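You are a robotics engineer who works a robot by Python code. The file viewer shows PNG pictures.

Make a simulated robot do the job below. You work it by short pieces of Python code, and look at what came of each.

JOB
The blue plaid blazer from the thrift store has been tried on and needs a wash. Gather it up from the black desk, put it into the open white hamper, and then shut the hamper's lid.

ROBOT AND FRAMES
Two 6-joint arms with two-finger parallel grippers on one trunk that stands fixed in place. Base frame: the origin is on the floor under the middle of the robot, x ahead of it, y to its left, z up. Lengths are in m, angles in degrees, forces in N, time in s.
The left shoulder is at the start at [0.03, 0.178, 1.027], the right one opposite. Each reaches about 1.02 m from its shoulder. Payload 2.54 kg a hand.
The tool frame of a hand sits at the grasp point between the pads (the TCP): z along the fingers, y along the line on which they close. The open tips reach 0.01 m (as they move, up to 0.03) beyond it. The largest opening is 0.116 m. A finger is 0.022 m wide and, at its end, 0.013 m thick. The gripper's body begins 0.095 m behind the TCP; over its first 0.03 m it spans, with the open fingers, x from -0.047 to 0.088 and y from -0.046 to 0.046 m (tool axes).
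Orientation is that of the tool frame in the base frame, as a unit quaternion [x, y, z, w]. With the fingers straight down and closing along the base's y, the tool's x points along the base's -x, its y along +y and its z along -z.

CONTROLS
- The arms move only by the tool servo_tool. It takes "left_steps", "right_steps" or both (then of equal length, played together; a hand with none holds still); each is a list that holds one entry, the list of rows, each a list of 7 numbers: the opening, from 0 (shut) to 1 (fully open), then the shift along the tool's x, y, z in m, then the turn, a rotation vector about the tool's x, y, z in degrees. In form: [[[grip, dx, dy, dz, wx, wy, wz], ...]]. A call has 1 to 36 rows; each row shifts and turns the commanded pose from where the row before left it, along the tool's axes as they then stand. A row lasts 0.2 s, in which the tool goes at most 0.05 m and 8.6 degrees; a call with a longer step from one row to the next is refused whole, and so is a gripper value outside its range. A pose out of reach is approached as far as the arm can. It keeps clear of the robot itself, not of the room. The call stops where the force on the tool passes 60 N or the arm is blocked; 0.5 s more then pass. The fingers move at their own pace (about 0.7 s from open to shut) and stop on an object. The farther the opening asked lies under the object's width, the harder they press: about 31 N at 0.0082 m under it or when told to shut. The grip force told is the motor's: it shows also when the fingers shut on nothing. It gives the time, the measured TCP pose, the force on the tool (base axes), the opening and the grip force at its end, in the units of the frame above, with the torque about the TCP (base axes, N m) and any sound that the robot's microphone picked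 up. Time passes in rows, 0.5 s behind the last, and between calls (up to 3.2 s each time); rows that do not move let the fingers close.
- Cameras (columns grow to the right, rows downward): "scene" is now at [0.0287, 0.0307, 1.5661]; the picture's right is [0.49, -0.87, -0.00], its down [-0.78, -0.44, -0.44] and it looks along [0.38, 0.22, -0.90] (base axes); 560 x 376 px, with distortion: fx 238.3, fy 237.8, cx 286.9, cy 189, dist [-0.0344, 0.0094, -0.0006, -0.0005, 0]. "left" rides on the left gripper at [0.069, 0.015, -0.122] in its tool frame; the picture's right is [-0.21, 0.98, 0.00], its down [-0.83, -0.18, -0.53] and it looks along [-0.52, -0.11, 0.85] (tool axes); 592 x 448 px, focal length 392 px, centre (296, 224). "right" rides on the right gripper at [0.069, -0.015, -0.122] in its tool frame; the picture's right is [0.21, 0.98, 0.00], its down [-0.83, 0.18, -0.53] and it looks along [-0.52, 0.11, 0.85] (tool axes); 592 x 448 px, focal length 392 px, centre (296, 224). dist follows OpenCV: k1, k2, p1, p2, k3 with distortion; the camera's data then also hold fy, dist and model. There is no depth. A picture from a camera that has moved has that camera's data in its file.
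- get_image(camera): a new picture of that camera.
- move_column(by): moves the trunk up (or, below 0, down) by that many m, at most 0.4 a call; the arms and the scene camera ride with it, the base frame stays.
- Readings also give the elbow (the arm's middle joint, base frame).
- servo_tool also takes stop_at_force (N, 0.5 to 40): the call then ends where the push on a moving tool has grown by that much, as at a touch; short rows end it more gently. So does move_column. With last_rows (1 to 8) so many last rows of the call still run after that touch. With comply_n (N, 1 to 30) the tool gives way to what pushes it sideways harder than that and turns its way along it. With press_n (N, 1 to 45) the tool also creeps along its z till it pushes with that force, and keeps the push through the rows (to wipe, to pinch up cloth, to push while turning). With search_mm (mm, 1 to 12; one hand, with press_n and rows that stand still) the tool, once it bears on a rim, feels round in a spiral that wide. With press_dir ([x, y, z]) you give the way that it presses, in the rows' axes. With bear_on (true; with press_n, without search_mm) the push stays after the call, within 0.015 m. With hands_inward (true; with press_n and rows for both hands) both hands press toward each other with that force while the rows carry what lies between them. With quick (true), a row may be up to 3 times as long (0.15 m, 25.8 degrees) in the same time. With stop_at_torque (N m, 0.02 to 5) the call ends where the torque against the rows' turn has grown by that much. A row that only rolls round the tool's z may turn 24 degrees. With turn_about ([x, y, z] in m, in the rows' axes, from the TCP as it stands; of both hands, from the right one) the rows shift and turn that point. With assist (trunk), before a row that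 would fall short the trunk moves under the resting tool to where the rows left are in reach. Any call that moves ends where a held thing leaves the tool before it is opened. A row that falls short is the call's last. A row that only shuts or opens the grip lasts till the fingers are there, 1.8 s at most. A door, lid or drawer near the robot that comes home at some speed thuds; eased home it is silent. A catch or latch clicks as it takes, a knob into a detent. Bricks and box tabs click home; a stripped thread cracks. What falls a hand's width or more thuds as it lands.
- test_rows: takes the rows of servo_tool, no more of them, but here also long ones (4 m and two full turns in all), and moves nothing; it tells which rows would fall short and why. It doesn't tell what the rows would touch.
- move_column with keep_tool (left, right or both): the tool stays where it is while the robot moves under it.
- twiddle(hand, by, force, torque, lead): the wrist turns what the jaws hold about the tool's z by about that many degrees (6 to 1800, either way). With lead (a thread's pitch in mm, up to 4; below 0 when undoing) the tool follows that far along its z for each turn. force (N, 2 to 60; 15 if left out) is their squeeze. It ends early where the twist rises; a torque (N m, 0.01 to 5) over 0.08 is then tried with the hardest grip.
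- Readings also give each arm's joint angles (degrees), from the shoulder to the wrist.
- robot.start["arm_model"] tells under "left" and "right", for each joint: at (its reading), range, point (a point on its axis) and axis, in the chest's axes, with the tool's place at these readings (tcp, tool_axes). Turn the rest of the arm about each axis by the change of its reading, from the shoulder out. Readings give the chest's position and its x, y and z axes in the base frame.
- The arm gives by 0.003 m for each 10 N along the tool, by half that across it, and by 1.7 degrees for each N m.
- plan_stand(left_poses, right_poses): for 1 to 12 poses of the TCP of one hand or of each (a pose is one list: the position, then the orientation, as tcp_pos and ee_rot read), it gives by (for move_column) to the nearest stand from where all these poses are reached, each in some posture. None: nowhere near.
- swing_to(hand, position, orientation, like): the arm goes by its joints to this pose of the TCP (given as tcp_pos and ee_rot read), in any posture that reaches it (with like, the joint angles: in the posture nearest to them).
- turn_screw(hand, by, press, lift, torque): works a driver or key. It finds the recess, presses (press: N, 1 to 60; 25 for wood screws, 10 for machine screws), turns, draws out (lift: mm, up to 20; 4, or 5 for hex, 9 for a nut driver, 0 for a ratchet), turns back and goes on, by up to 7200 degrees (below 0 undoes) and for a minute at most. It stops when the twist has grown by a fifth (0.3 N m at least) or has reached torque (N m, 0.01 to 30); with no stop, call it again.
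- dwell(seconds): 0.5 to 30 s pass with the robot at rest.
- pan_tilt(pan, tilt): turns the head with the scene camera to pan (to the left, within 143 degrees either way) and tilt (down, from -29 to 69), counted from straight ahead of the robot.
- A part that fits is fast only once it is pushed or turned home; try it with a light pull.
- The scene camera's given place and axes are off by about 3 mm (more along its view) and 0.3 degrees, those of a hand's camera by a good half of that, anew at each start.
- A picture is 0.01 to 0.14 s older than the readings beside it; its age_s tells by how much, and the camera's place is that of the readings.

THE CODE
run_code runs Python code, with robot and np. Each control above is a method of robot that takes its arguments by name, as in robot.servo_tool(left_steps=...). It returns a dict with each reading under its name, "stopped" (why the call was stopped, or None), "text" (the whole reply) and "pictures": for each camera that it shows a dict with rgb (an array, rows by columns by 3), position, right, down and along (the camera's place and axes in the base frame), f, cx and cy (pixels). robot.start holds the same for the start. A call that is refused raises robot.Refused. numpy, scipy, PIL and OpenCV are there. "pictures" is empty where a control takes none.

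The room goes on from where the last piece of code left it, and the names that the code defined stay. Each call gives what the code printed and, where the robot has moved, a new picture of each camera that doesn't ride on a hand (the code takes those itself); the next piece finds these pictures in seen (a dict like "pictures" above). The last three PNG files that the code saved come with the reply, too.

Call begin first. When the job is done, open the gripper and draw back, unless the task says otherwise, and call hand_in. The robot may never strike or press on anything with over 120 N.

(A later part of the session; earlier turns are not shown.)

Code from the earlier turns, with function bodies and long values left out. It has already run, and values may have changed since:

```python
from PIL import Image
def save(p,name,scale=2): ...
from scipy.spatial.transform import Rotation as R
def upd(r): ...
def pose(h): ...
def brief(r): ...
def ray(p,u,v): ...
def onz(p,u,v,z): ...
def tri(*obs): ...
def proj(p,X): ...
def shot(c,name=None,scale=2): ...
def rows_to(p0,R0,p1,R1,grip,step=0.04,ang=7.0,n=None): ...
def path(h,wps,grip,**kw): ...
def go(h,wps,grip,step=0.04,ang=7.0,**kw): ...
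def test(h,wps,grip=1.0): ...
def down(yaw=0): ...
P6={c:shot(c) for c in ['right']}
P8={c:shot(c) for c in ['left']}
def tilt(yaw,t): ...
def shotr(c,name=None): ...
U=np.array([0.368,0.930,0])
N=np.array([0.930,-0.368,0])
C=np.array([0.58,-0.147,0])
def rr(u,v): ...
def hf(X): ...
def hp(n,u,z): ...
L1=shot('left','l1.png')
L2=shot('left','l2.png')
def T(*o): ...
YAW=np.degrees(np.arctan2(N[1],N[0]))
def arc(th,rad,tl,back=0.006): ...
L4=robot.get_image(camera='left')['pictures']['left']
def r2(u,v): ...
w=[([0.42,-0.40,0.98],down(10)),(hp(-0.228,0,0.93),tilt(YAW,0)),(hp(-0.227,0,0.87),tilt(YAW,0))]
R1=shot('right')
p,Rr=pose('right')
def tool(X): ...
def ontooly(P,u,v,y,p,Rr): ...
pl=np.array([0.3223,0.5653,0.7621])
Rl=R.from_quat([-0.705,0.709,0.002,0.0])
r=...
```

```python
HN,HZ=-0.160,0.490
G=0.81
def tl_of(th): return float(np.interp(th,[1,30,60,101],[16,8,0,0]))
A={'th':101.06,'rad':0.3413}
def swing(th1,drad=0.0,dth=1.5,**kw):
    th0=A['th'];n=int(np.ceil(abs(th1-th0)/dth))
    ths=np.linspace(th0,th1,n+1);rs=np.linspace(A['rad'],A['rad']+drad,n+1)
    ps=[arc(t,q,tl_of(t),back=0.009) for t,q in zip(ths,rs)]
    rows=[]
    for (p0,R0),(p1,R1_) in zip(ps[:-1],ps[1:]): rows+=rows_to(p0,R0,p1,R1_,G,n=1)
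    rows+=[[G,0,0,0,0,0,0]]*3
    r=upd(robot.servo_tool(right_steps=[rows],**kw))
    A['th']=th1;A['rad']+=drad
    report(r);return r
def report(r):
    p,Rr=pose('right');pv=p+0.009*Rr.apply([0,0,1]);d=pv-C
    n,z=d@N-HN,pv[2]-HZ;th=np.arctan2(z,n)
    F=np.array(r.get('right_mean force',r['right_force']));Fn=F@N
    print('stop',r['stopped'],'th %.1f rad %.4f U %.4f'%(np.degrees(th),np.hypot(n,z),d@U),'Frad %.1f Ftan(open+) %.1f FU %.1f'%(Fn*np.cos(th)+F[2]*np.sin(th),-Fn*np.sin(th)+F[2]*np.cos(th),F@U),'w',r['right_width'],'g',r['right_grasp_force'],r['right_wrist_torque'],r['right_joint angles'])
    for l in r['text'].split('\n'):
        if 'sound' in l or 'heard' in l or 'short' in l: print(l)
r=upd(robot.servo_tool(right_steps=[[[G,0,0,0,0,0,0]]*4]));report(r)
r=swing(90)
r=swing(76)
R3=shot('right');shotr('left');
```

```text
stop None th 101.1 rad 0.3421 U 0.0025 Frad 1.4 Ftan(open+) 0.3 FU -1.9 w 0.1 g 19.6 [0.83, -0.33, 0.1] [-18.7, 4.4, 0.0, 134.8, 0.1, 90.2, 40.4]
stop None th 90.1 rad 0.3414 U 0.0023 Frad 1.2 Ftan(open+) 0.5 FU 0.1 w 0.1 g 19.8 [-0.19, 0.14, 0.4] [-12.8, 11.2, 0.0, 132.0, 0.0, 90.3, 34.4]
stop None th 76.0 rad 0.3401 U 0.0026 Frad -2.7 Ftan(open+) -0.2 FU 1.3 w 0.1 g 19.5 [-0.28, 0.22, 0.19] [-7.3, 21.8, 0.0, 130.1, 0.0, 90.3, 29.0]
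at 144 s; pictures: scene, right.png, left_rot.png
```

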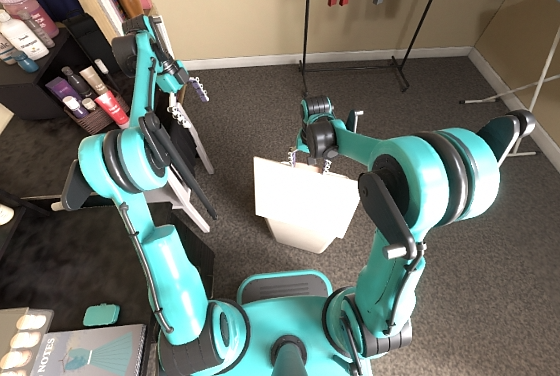

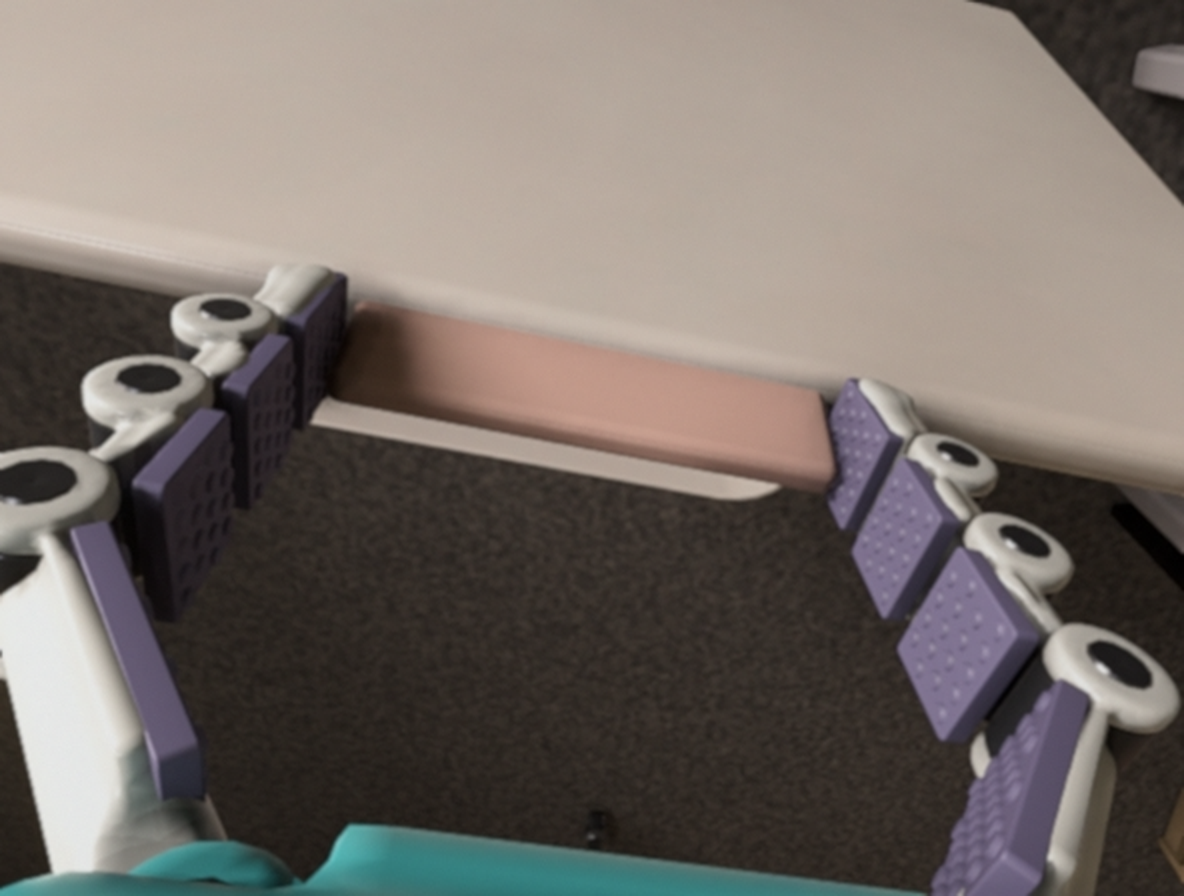

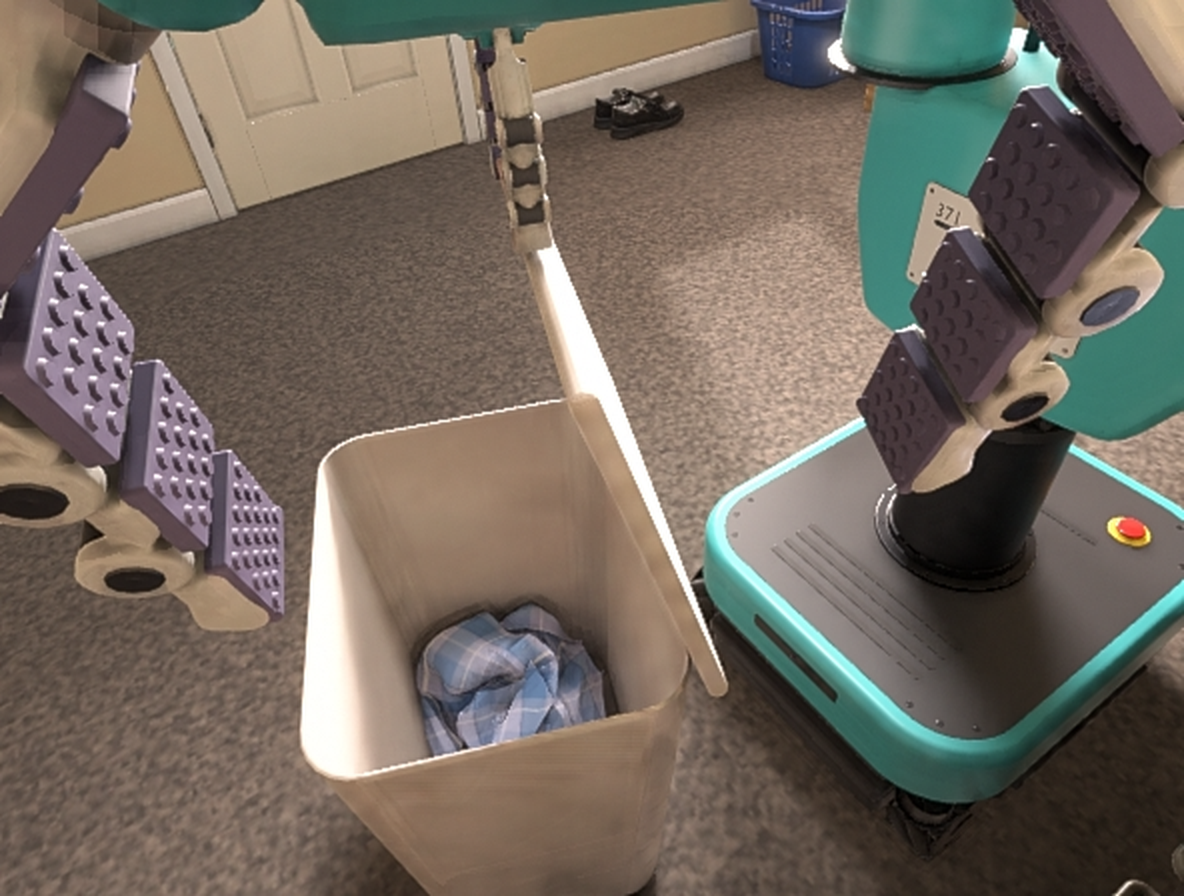

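```python
def frad(r):
    th=np.radians(A['th']);F=np.array(r['right_mean force']);return (F@N)*np.cos(th)+F[2]*np.sin(th)
for th in [64,52,40]:
    d=float(np.clip((frad(r)-1.0)*0.0003,-0.002,0.002))-0.0007
    r=swing(th,d)
    if r['stopped'] or abs(frad(r))>10: break
print(A)
R4=shot('right');shotr('left');
```

```text
stop None th 63.9 rad 0.3401 U 0.0022 Frad -0.2 Ftan(open+) -0.5 FU 3.5 w 0.1 g 19.5 [-0.29, 0.28, 0.23] [-3.8, 32.0, 0.0, 129.2, 0.0, 90.3, 25.6]
stop None th 52.0 rad 0.3410 U 0.0020 Frad 5.1 Ftan(open+) 0.0 FU 4.1 w 0.1 g 19.6 [-0.17, 0.41, -0.01] [-1.6, 41.7, 0.0, 129.5, -0.5, 88.5, 23.3]
stop None th 40.0 rad 0.3413 U 0.0020 Frad 5.5 Ftan(open+) -0.2 FU 4.0 w 0.1 g 19.9 [-0.02, 0.2, 0.0] [-0.2, 51.2, 0.0, 131.3, -1.8, 85.3, 22.0]
{'th': 40, 'rad': 0.3389648863546476}
at 151 s; pictures: scene, right.png, left_rot.png
```

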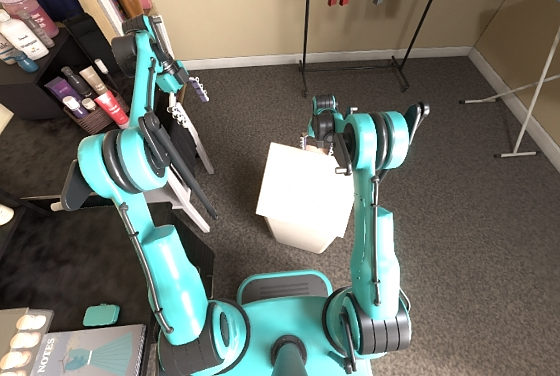

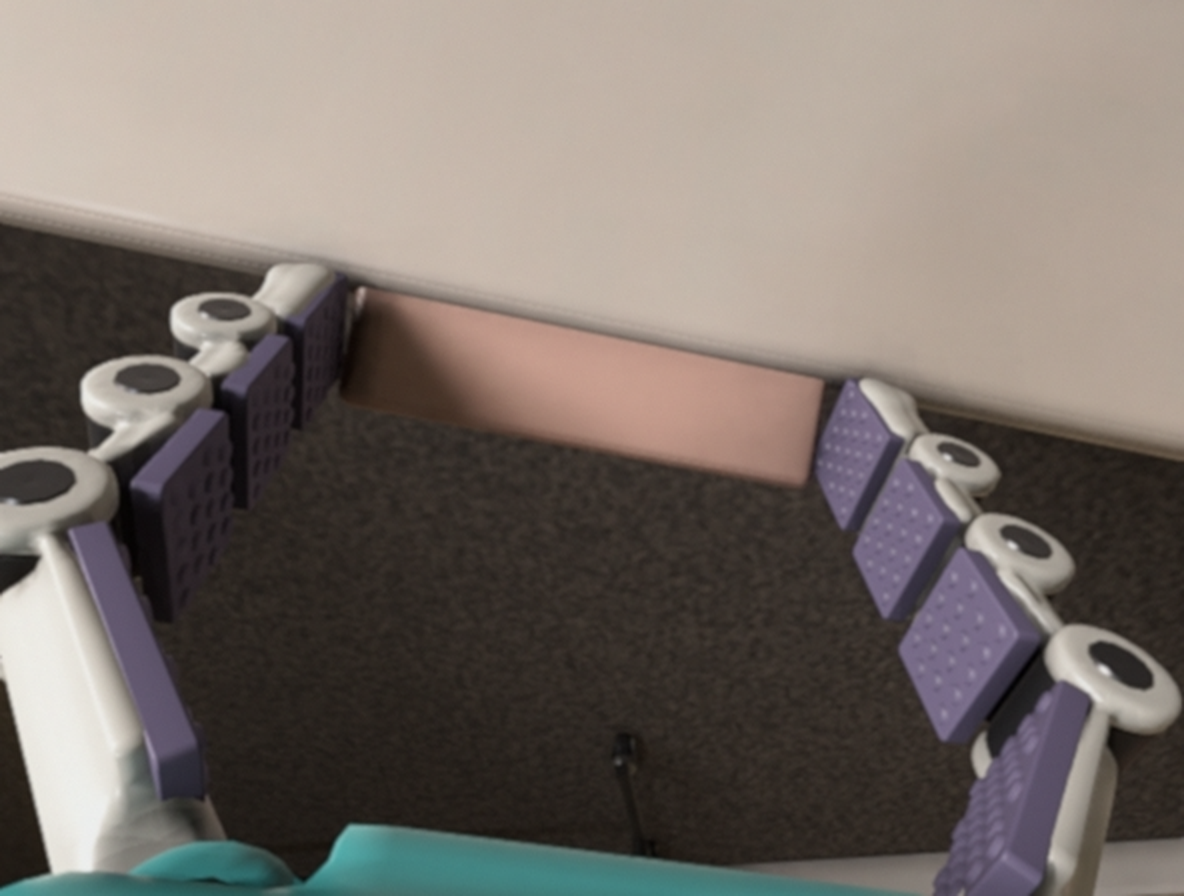

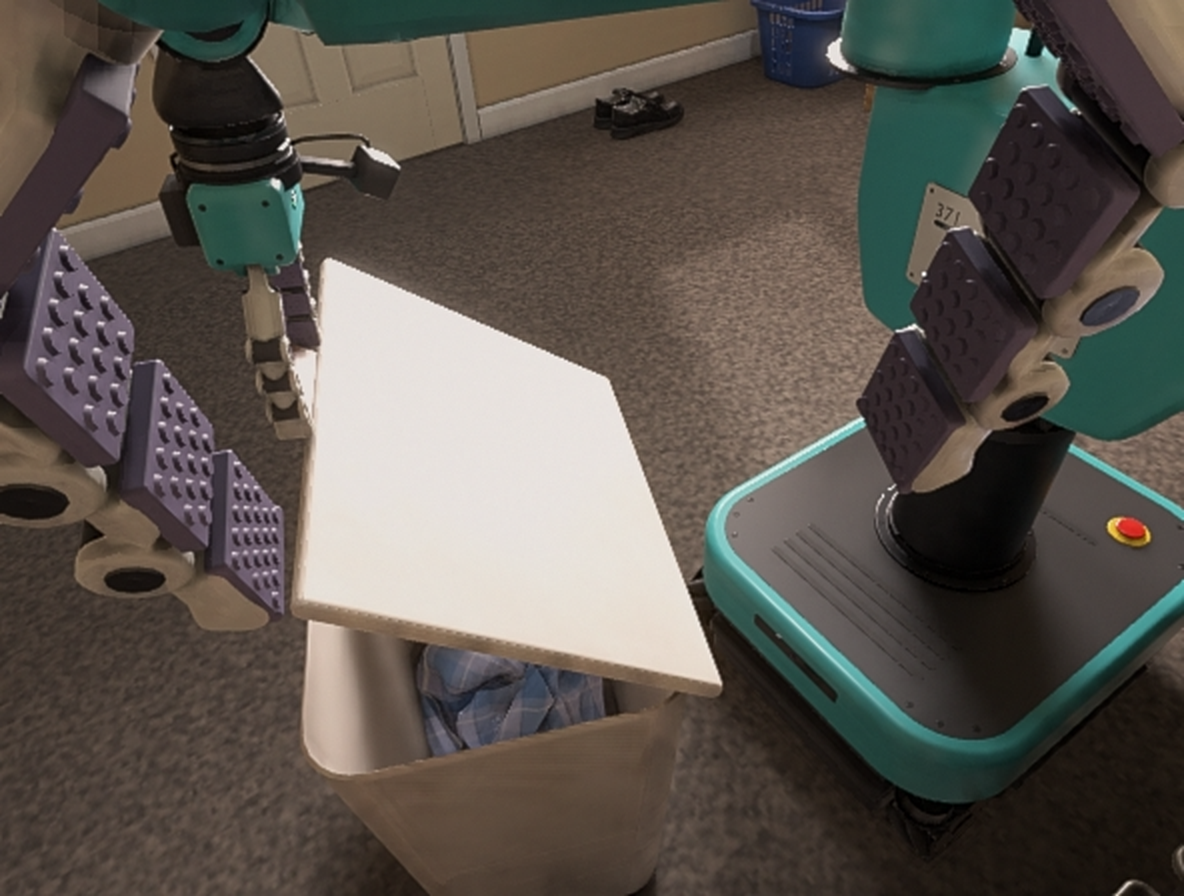

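```python
p,Rr=pose('right')
for uv,y in [((366,290),-0.05),((341,400),-0.05),((823,381),0.05),((808,486),0.05)]:
    print('tab',ontooly(R4,*uv,y,p,Rr))
for uv,y in [((347,277),-0.05),((343,378),-0.05),((846,381),0.05),((815,465),0.05)]:
    print('pad',ontooly(R4,*uv,y,p,Rr))
Image.fromarray(R4['rgb'][120:290,110:490]).resize((1520,680),Image.LANCZOS).save('crop.png')
L5=robot.get_image(camera='left')['pictures']['left']
Image.fromarray(L5['rgb'][::-1,::-1][130:250,100:220]).resize((960,960),Image.LANCZOS).save('crop2.png')
```

```text
tab [-0.0027 -0.05    0.0448]
tab [-0.0214 -0.05    0.0277]
tab [0.0045 0.05   0.0293]
tab [-0.0134  0.05    0.0153]
pad [ 0.007  -0.05    0.0271]
pad [-0.0164 -0.05    0.0284]
pad [0.01  0.05  0.019]
pad [-0.0087  0.05    0.0163]
at 151 s; pictures: crop.png, crop2.png
```

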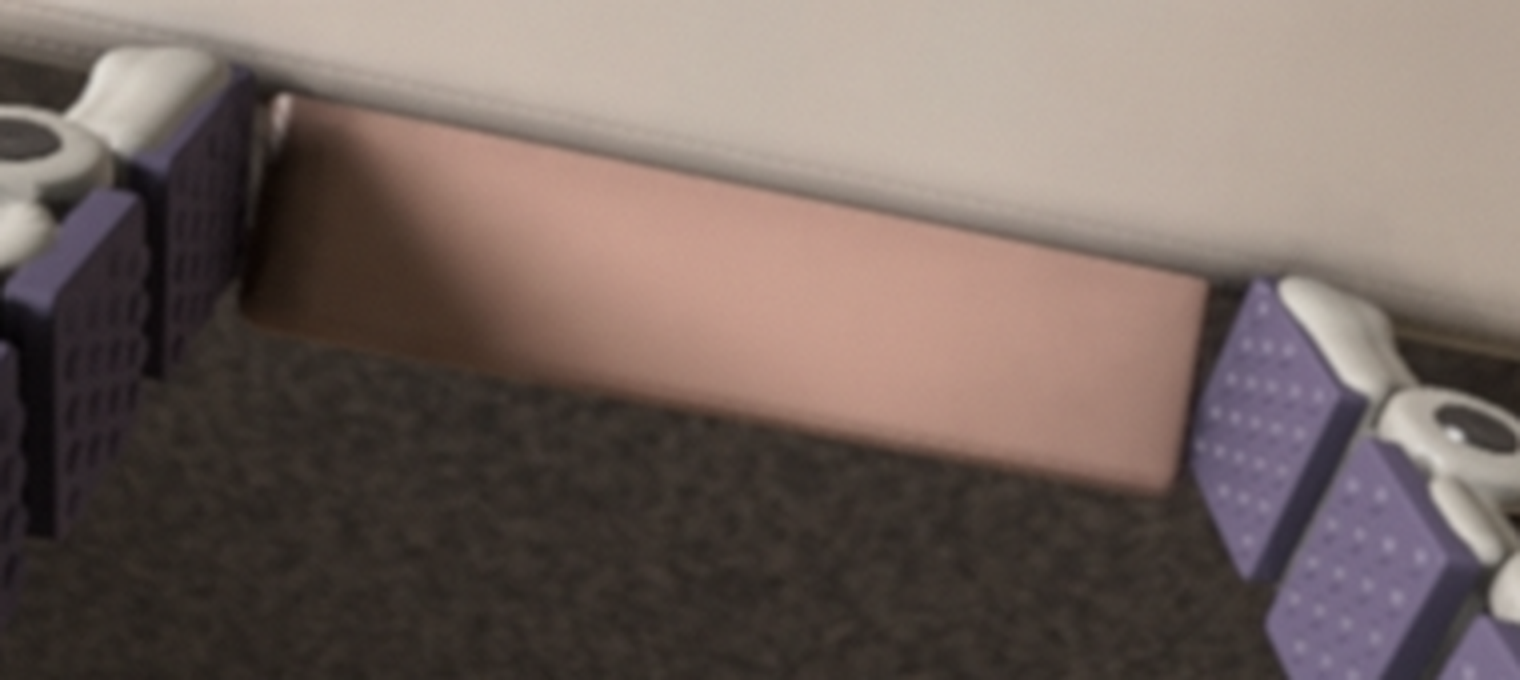

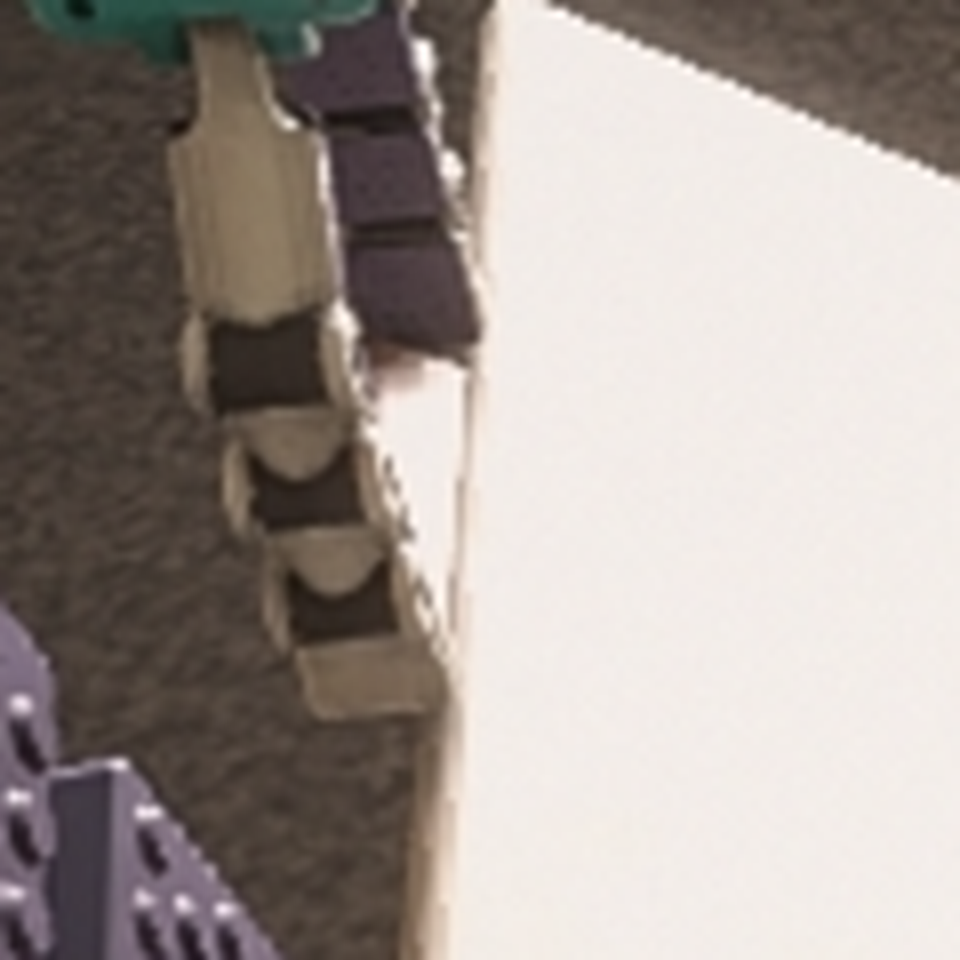

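```python
r=upd(robot.servo_tool(right_steps=[[[G,0,0.0012,0,0,0,0]]+[[G,0,0,0,0,0,0]]*3]));report(r)
for th in [32,24]:
    d=float(np.clip((frad(r)-3.0)*0.0004,-0.0015,0.0015))
    r=swing(th,d)
    if r['stopped'] or abs(frad(r))>10 or r['right_grasp_force']<8: break
print(A)
R5=shot('right');L6=shotr('left');
```

```text
stop None th 40.1 rad 0.3413 U 0.0020 Frad 4.5 Ftan(open+) -0.7 FU 2.4 w 0.1 g 19.1 [-0.16, 0.26, 0.01] [-0.3, 51.2, 0.0, 131.3, -1.8, 85.2, 22.1]
stop None th 31.9 rad 0.3403 U 0.0018 Frad 1.4 Ftan(open+) 0.1 FU 0.4 w 0.0996 g 20.1 [0.09, 0.27, 0.03] [0.3, 57.7, 0.0, 132.8, -2.4, 83.4, 21.5]
stop stopped in row 8 (right hand): the held thing left the tool; the commanded pose is now the measured one th 24.3 rad 0.3382 U 0.0025 Frad -0.3 Ftan(open+) -0.9 FU -0.8 w 0.1079 g 0.0 [0.03, 0.0, 0.02] [0.6, 63.6, 0.0, 135.2, -3.3, 81.1, 21.4]
heard: thud
{'th': 24, 'rad': 0.3389318389326117}
at 156 s; pictures: scene, right.png, left_rot.png
```

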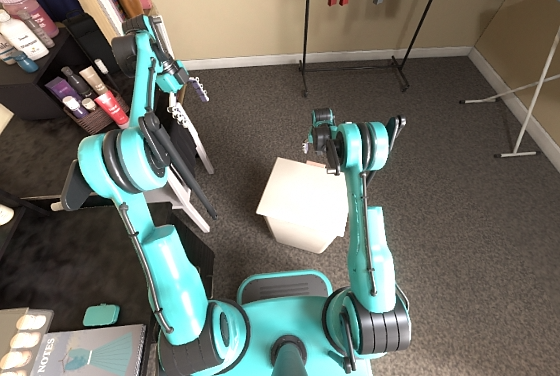

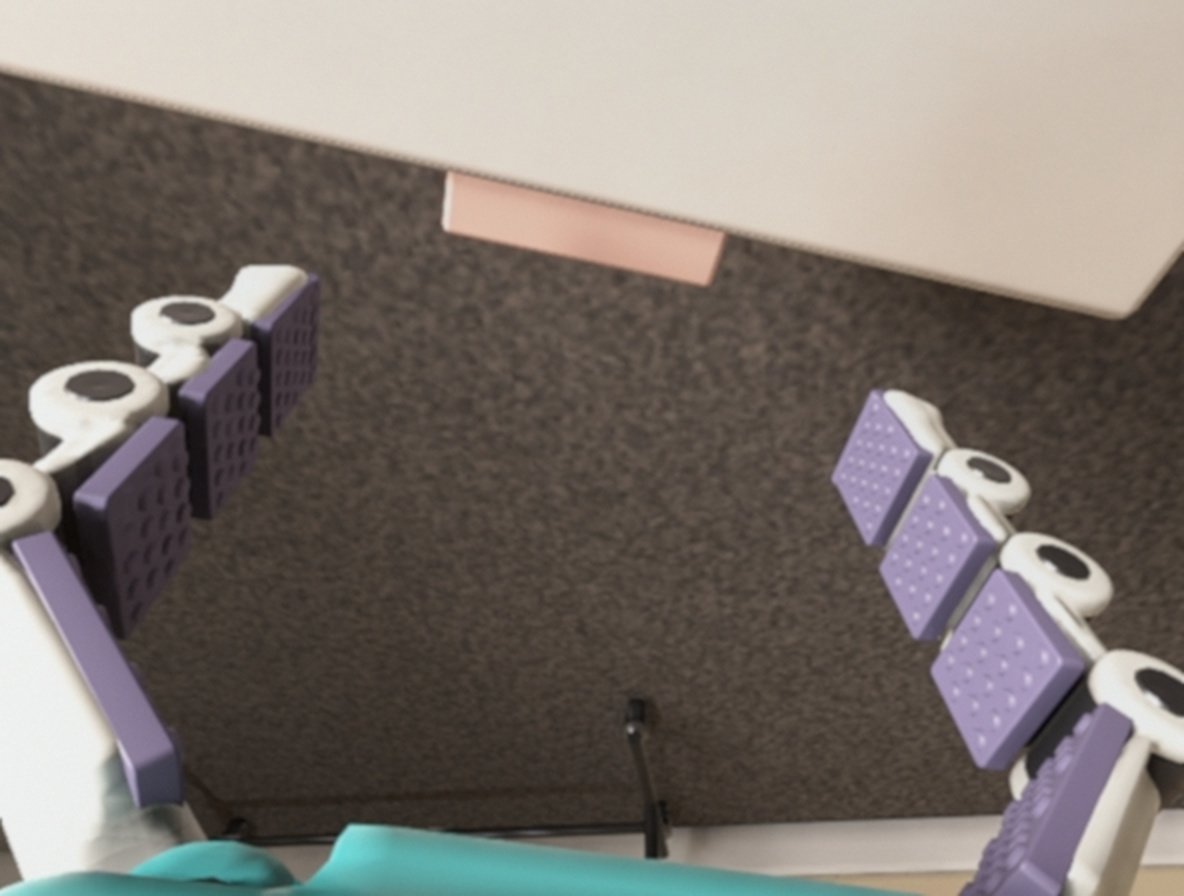

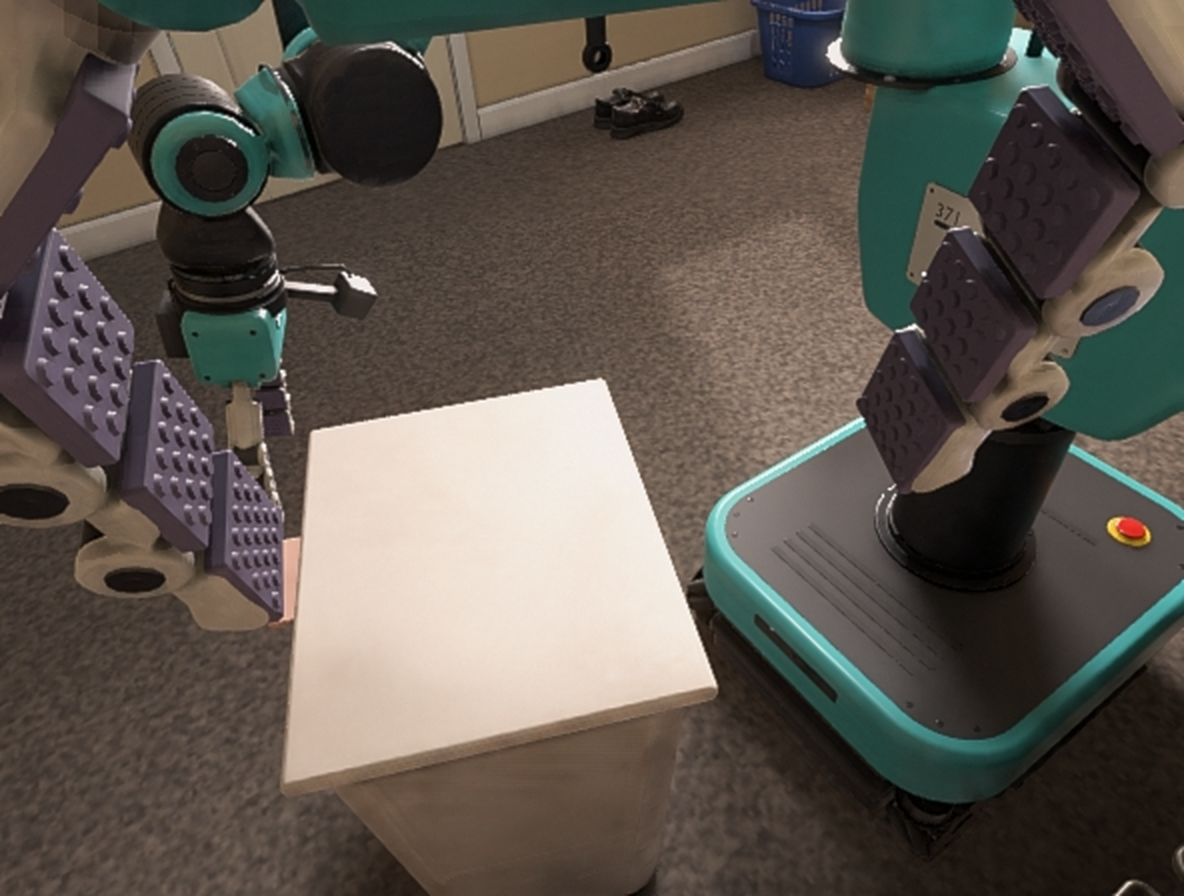

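```python
p,Rr=pose('right')
w=[(p+np.array([0,0,0.2]),down(YAW)),([0.52,-0.42,1.0],down(30)),([0.42,-0.60,0.95],tilt(68,12))]
t=test('right',w,1);print(t)
r=go('right',w if 'every' in t else w[:2],1.0,step=0.035)
R6=shotr('right')
r=upd(robot.pan_tilt(pan=29.3,tilt=63.7))
r=go('left',[([0.58,0.20,1.08],down(-60)),([0.56,0.10,1.08],down(0))],1.0,step=0.035)
r=upd(robot.move_column(by=0.07))
brief(r)
SF=shot('scene')
```

```text
every row is in reach
stopped : None
time : 168.8
left_tcp_pos : [0.5607, 0.0999, 1.1495]
left_ee_rot : [0.0, 1.0, -0.001, 0.002]
left_force : [-0.4, 0.5, 0.0]
left_wrist_torque : [-0.02, 0.03, 0.0]
left_width : 0.1155
left_grasp_force : 0.0
left_joint angles : [-8.2, 17.5, 0.0, 84.3, 0.1, 89.6, 8.2]
left_elbow : [0.1343, 0.1626, 1.3628]
right_tcp_pos : [0.4195, -0.6007, 1.0193]
right_ee_rot : [-0.555, 0.825, 0.059, 0.088]
right_force : [-0.8, 0.0, 0.5]
right_wrist_torque : [-0.04, -0.02, -0.02]
right_width : 0.1158
right_grasp_force : 0.0
right_joint angles : [51.8, 29.9, 0.0, 102.7, 10.7, 95.8, -119.3]
right_elbow : [0.1396, -0.3192, 1.3355]
chest position : [0.0029, -0.0024, 1.0267]
head pan, tilt : [29.3, 63.7]
trunk travel left (down, up) : [-0.077, 0.463]
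at 169 s; pictures: scene, right_rot.png, scene.png
```

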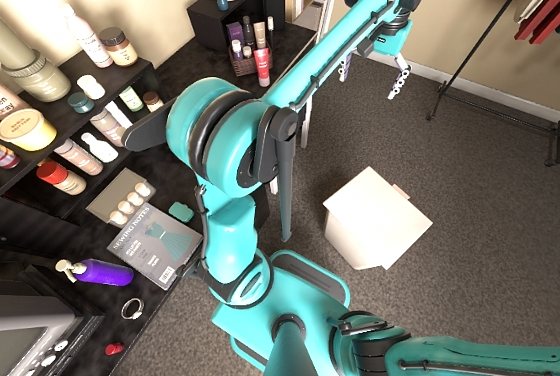

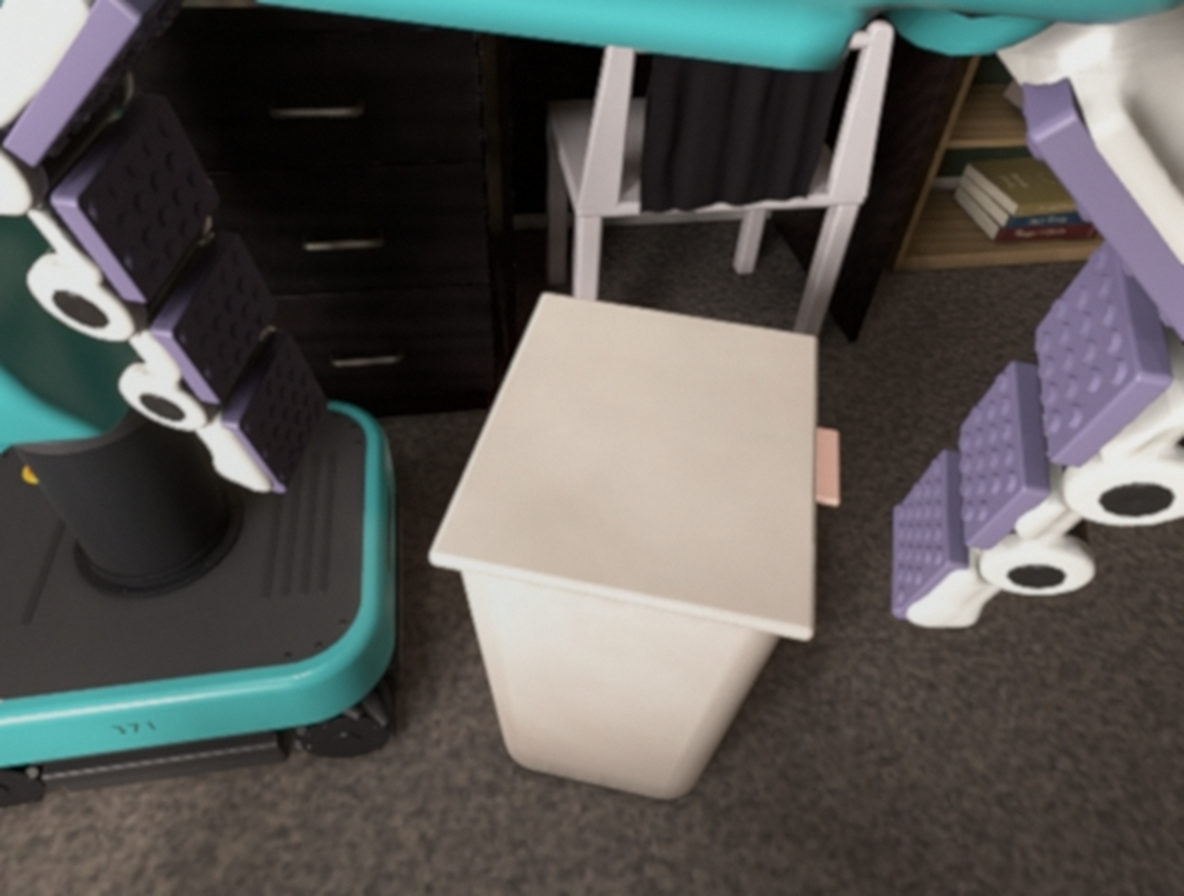

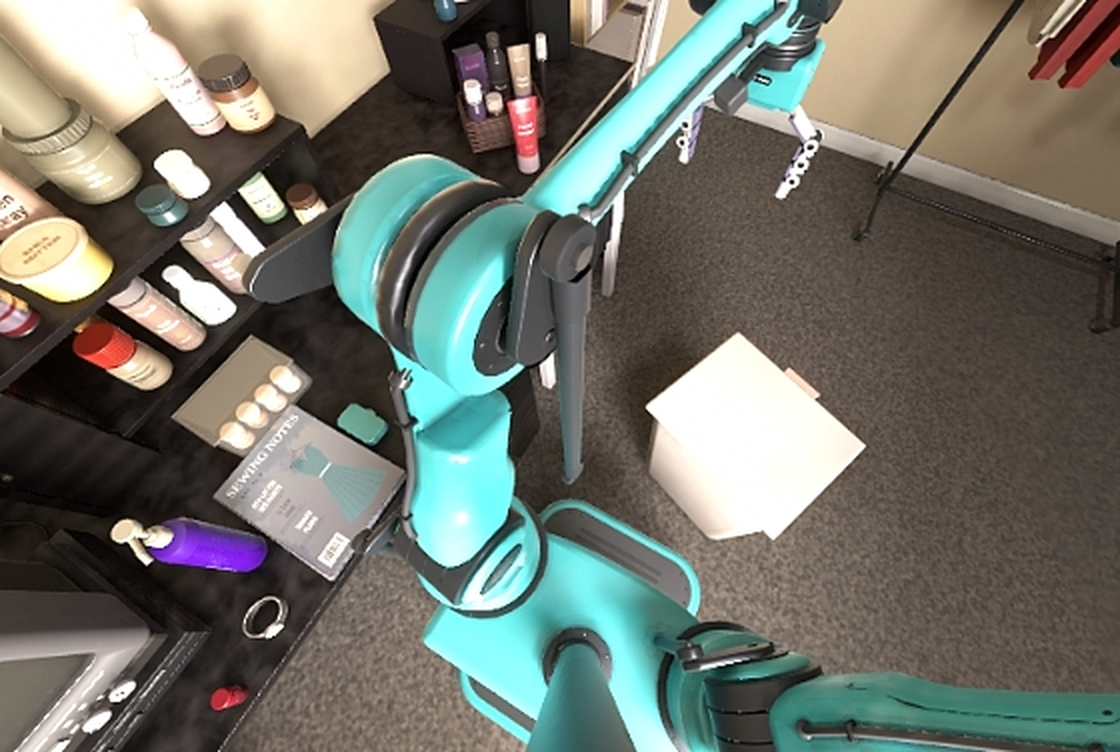

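```python
for n,a_,b_ in [('back +U',(714,688),(543,294)),('back -U',(603,380),(431,554)),('front +U',(284,782),(816,338)),('front -U',(311,431),(811,630))]:
    print(n,T((L6,*r2(*a_)),(R6,*r2(*b_))))
```

```text
back +U (array([-0.1622,  0.2016,  0.4968]), array([0.0009, 0.0009]))
back -U (array([-0.1625, -0.1981,  0.4967]), array([0.002, 0.002]))
front +U (array([0.165 , 0.1986, 0.4974]), array([0.0022, 0.0022]))
front -U (array([ 0.1643, -0.1995,  0.4981]), array([0.0007, 0.0007]))
at 169 s; pictures: none, as the robot has not moved
```

Request:
hand_in()

```text
Handed in.
```

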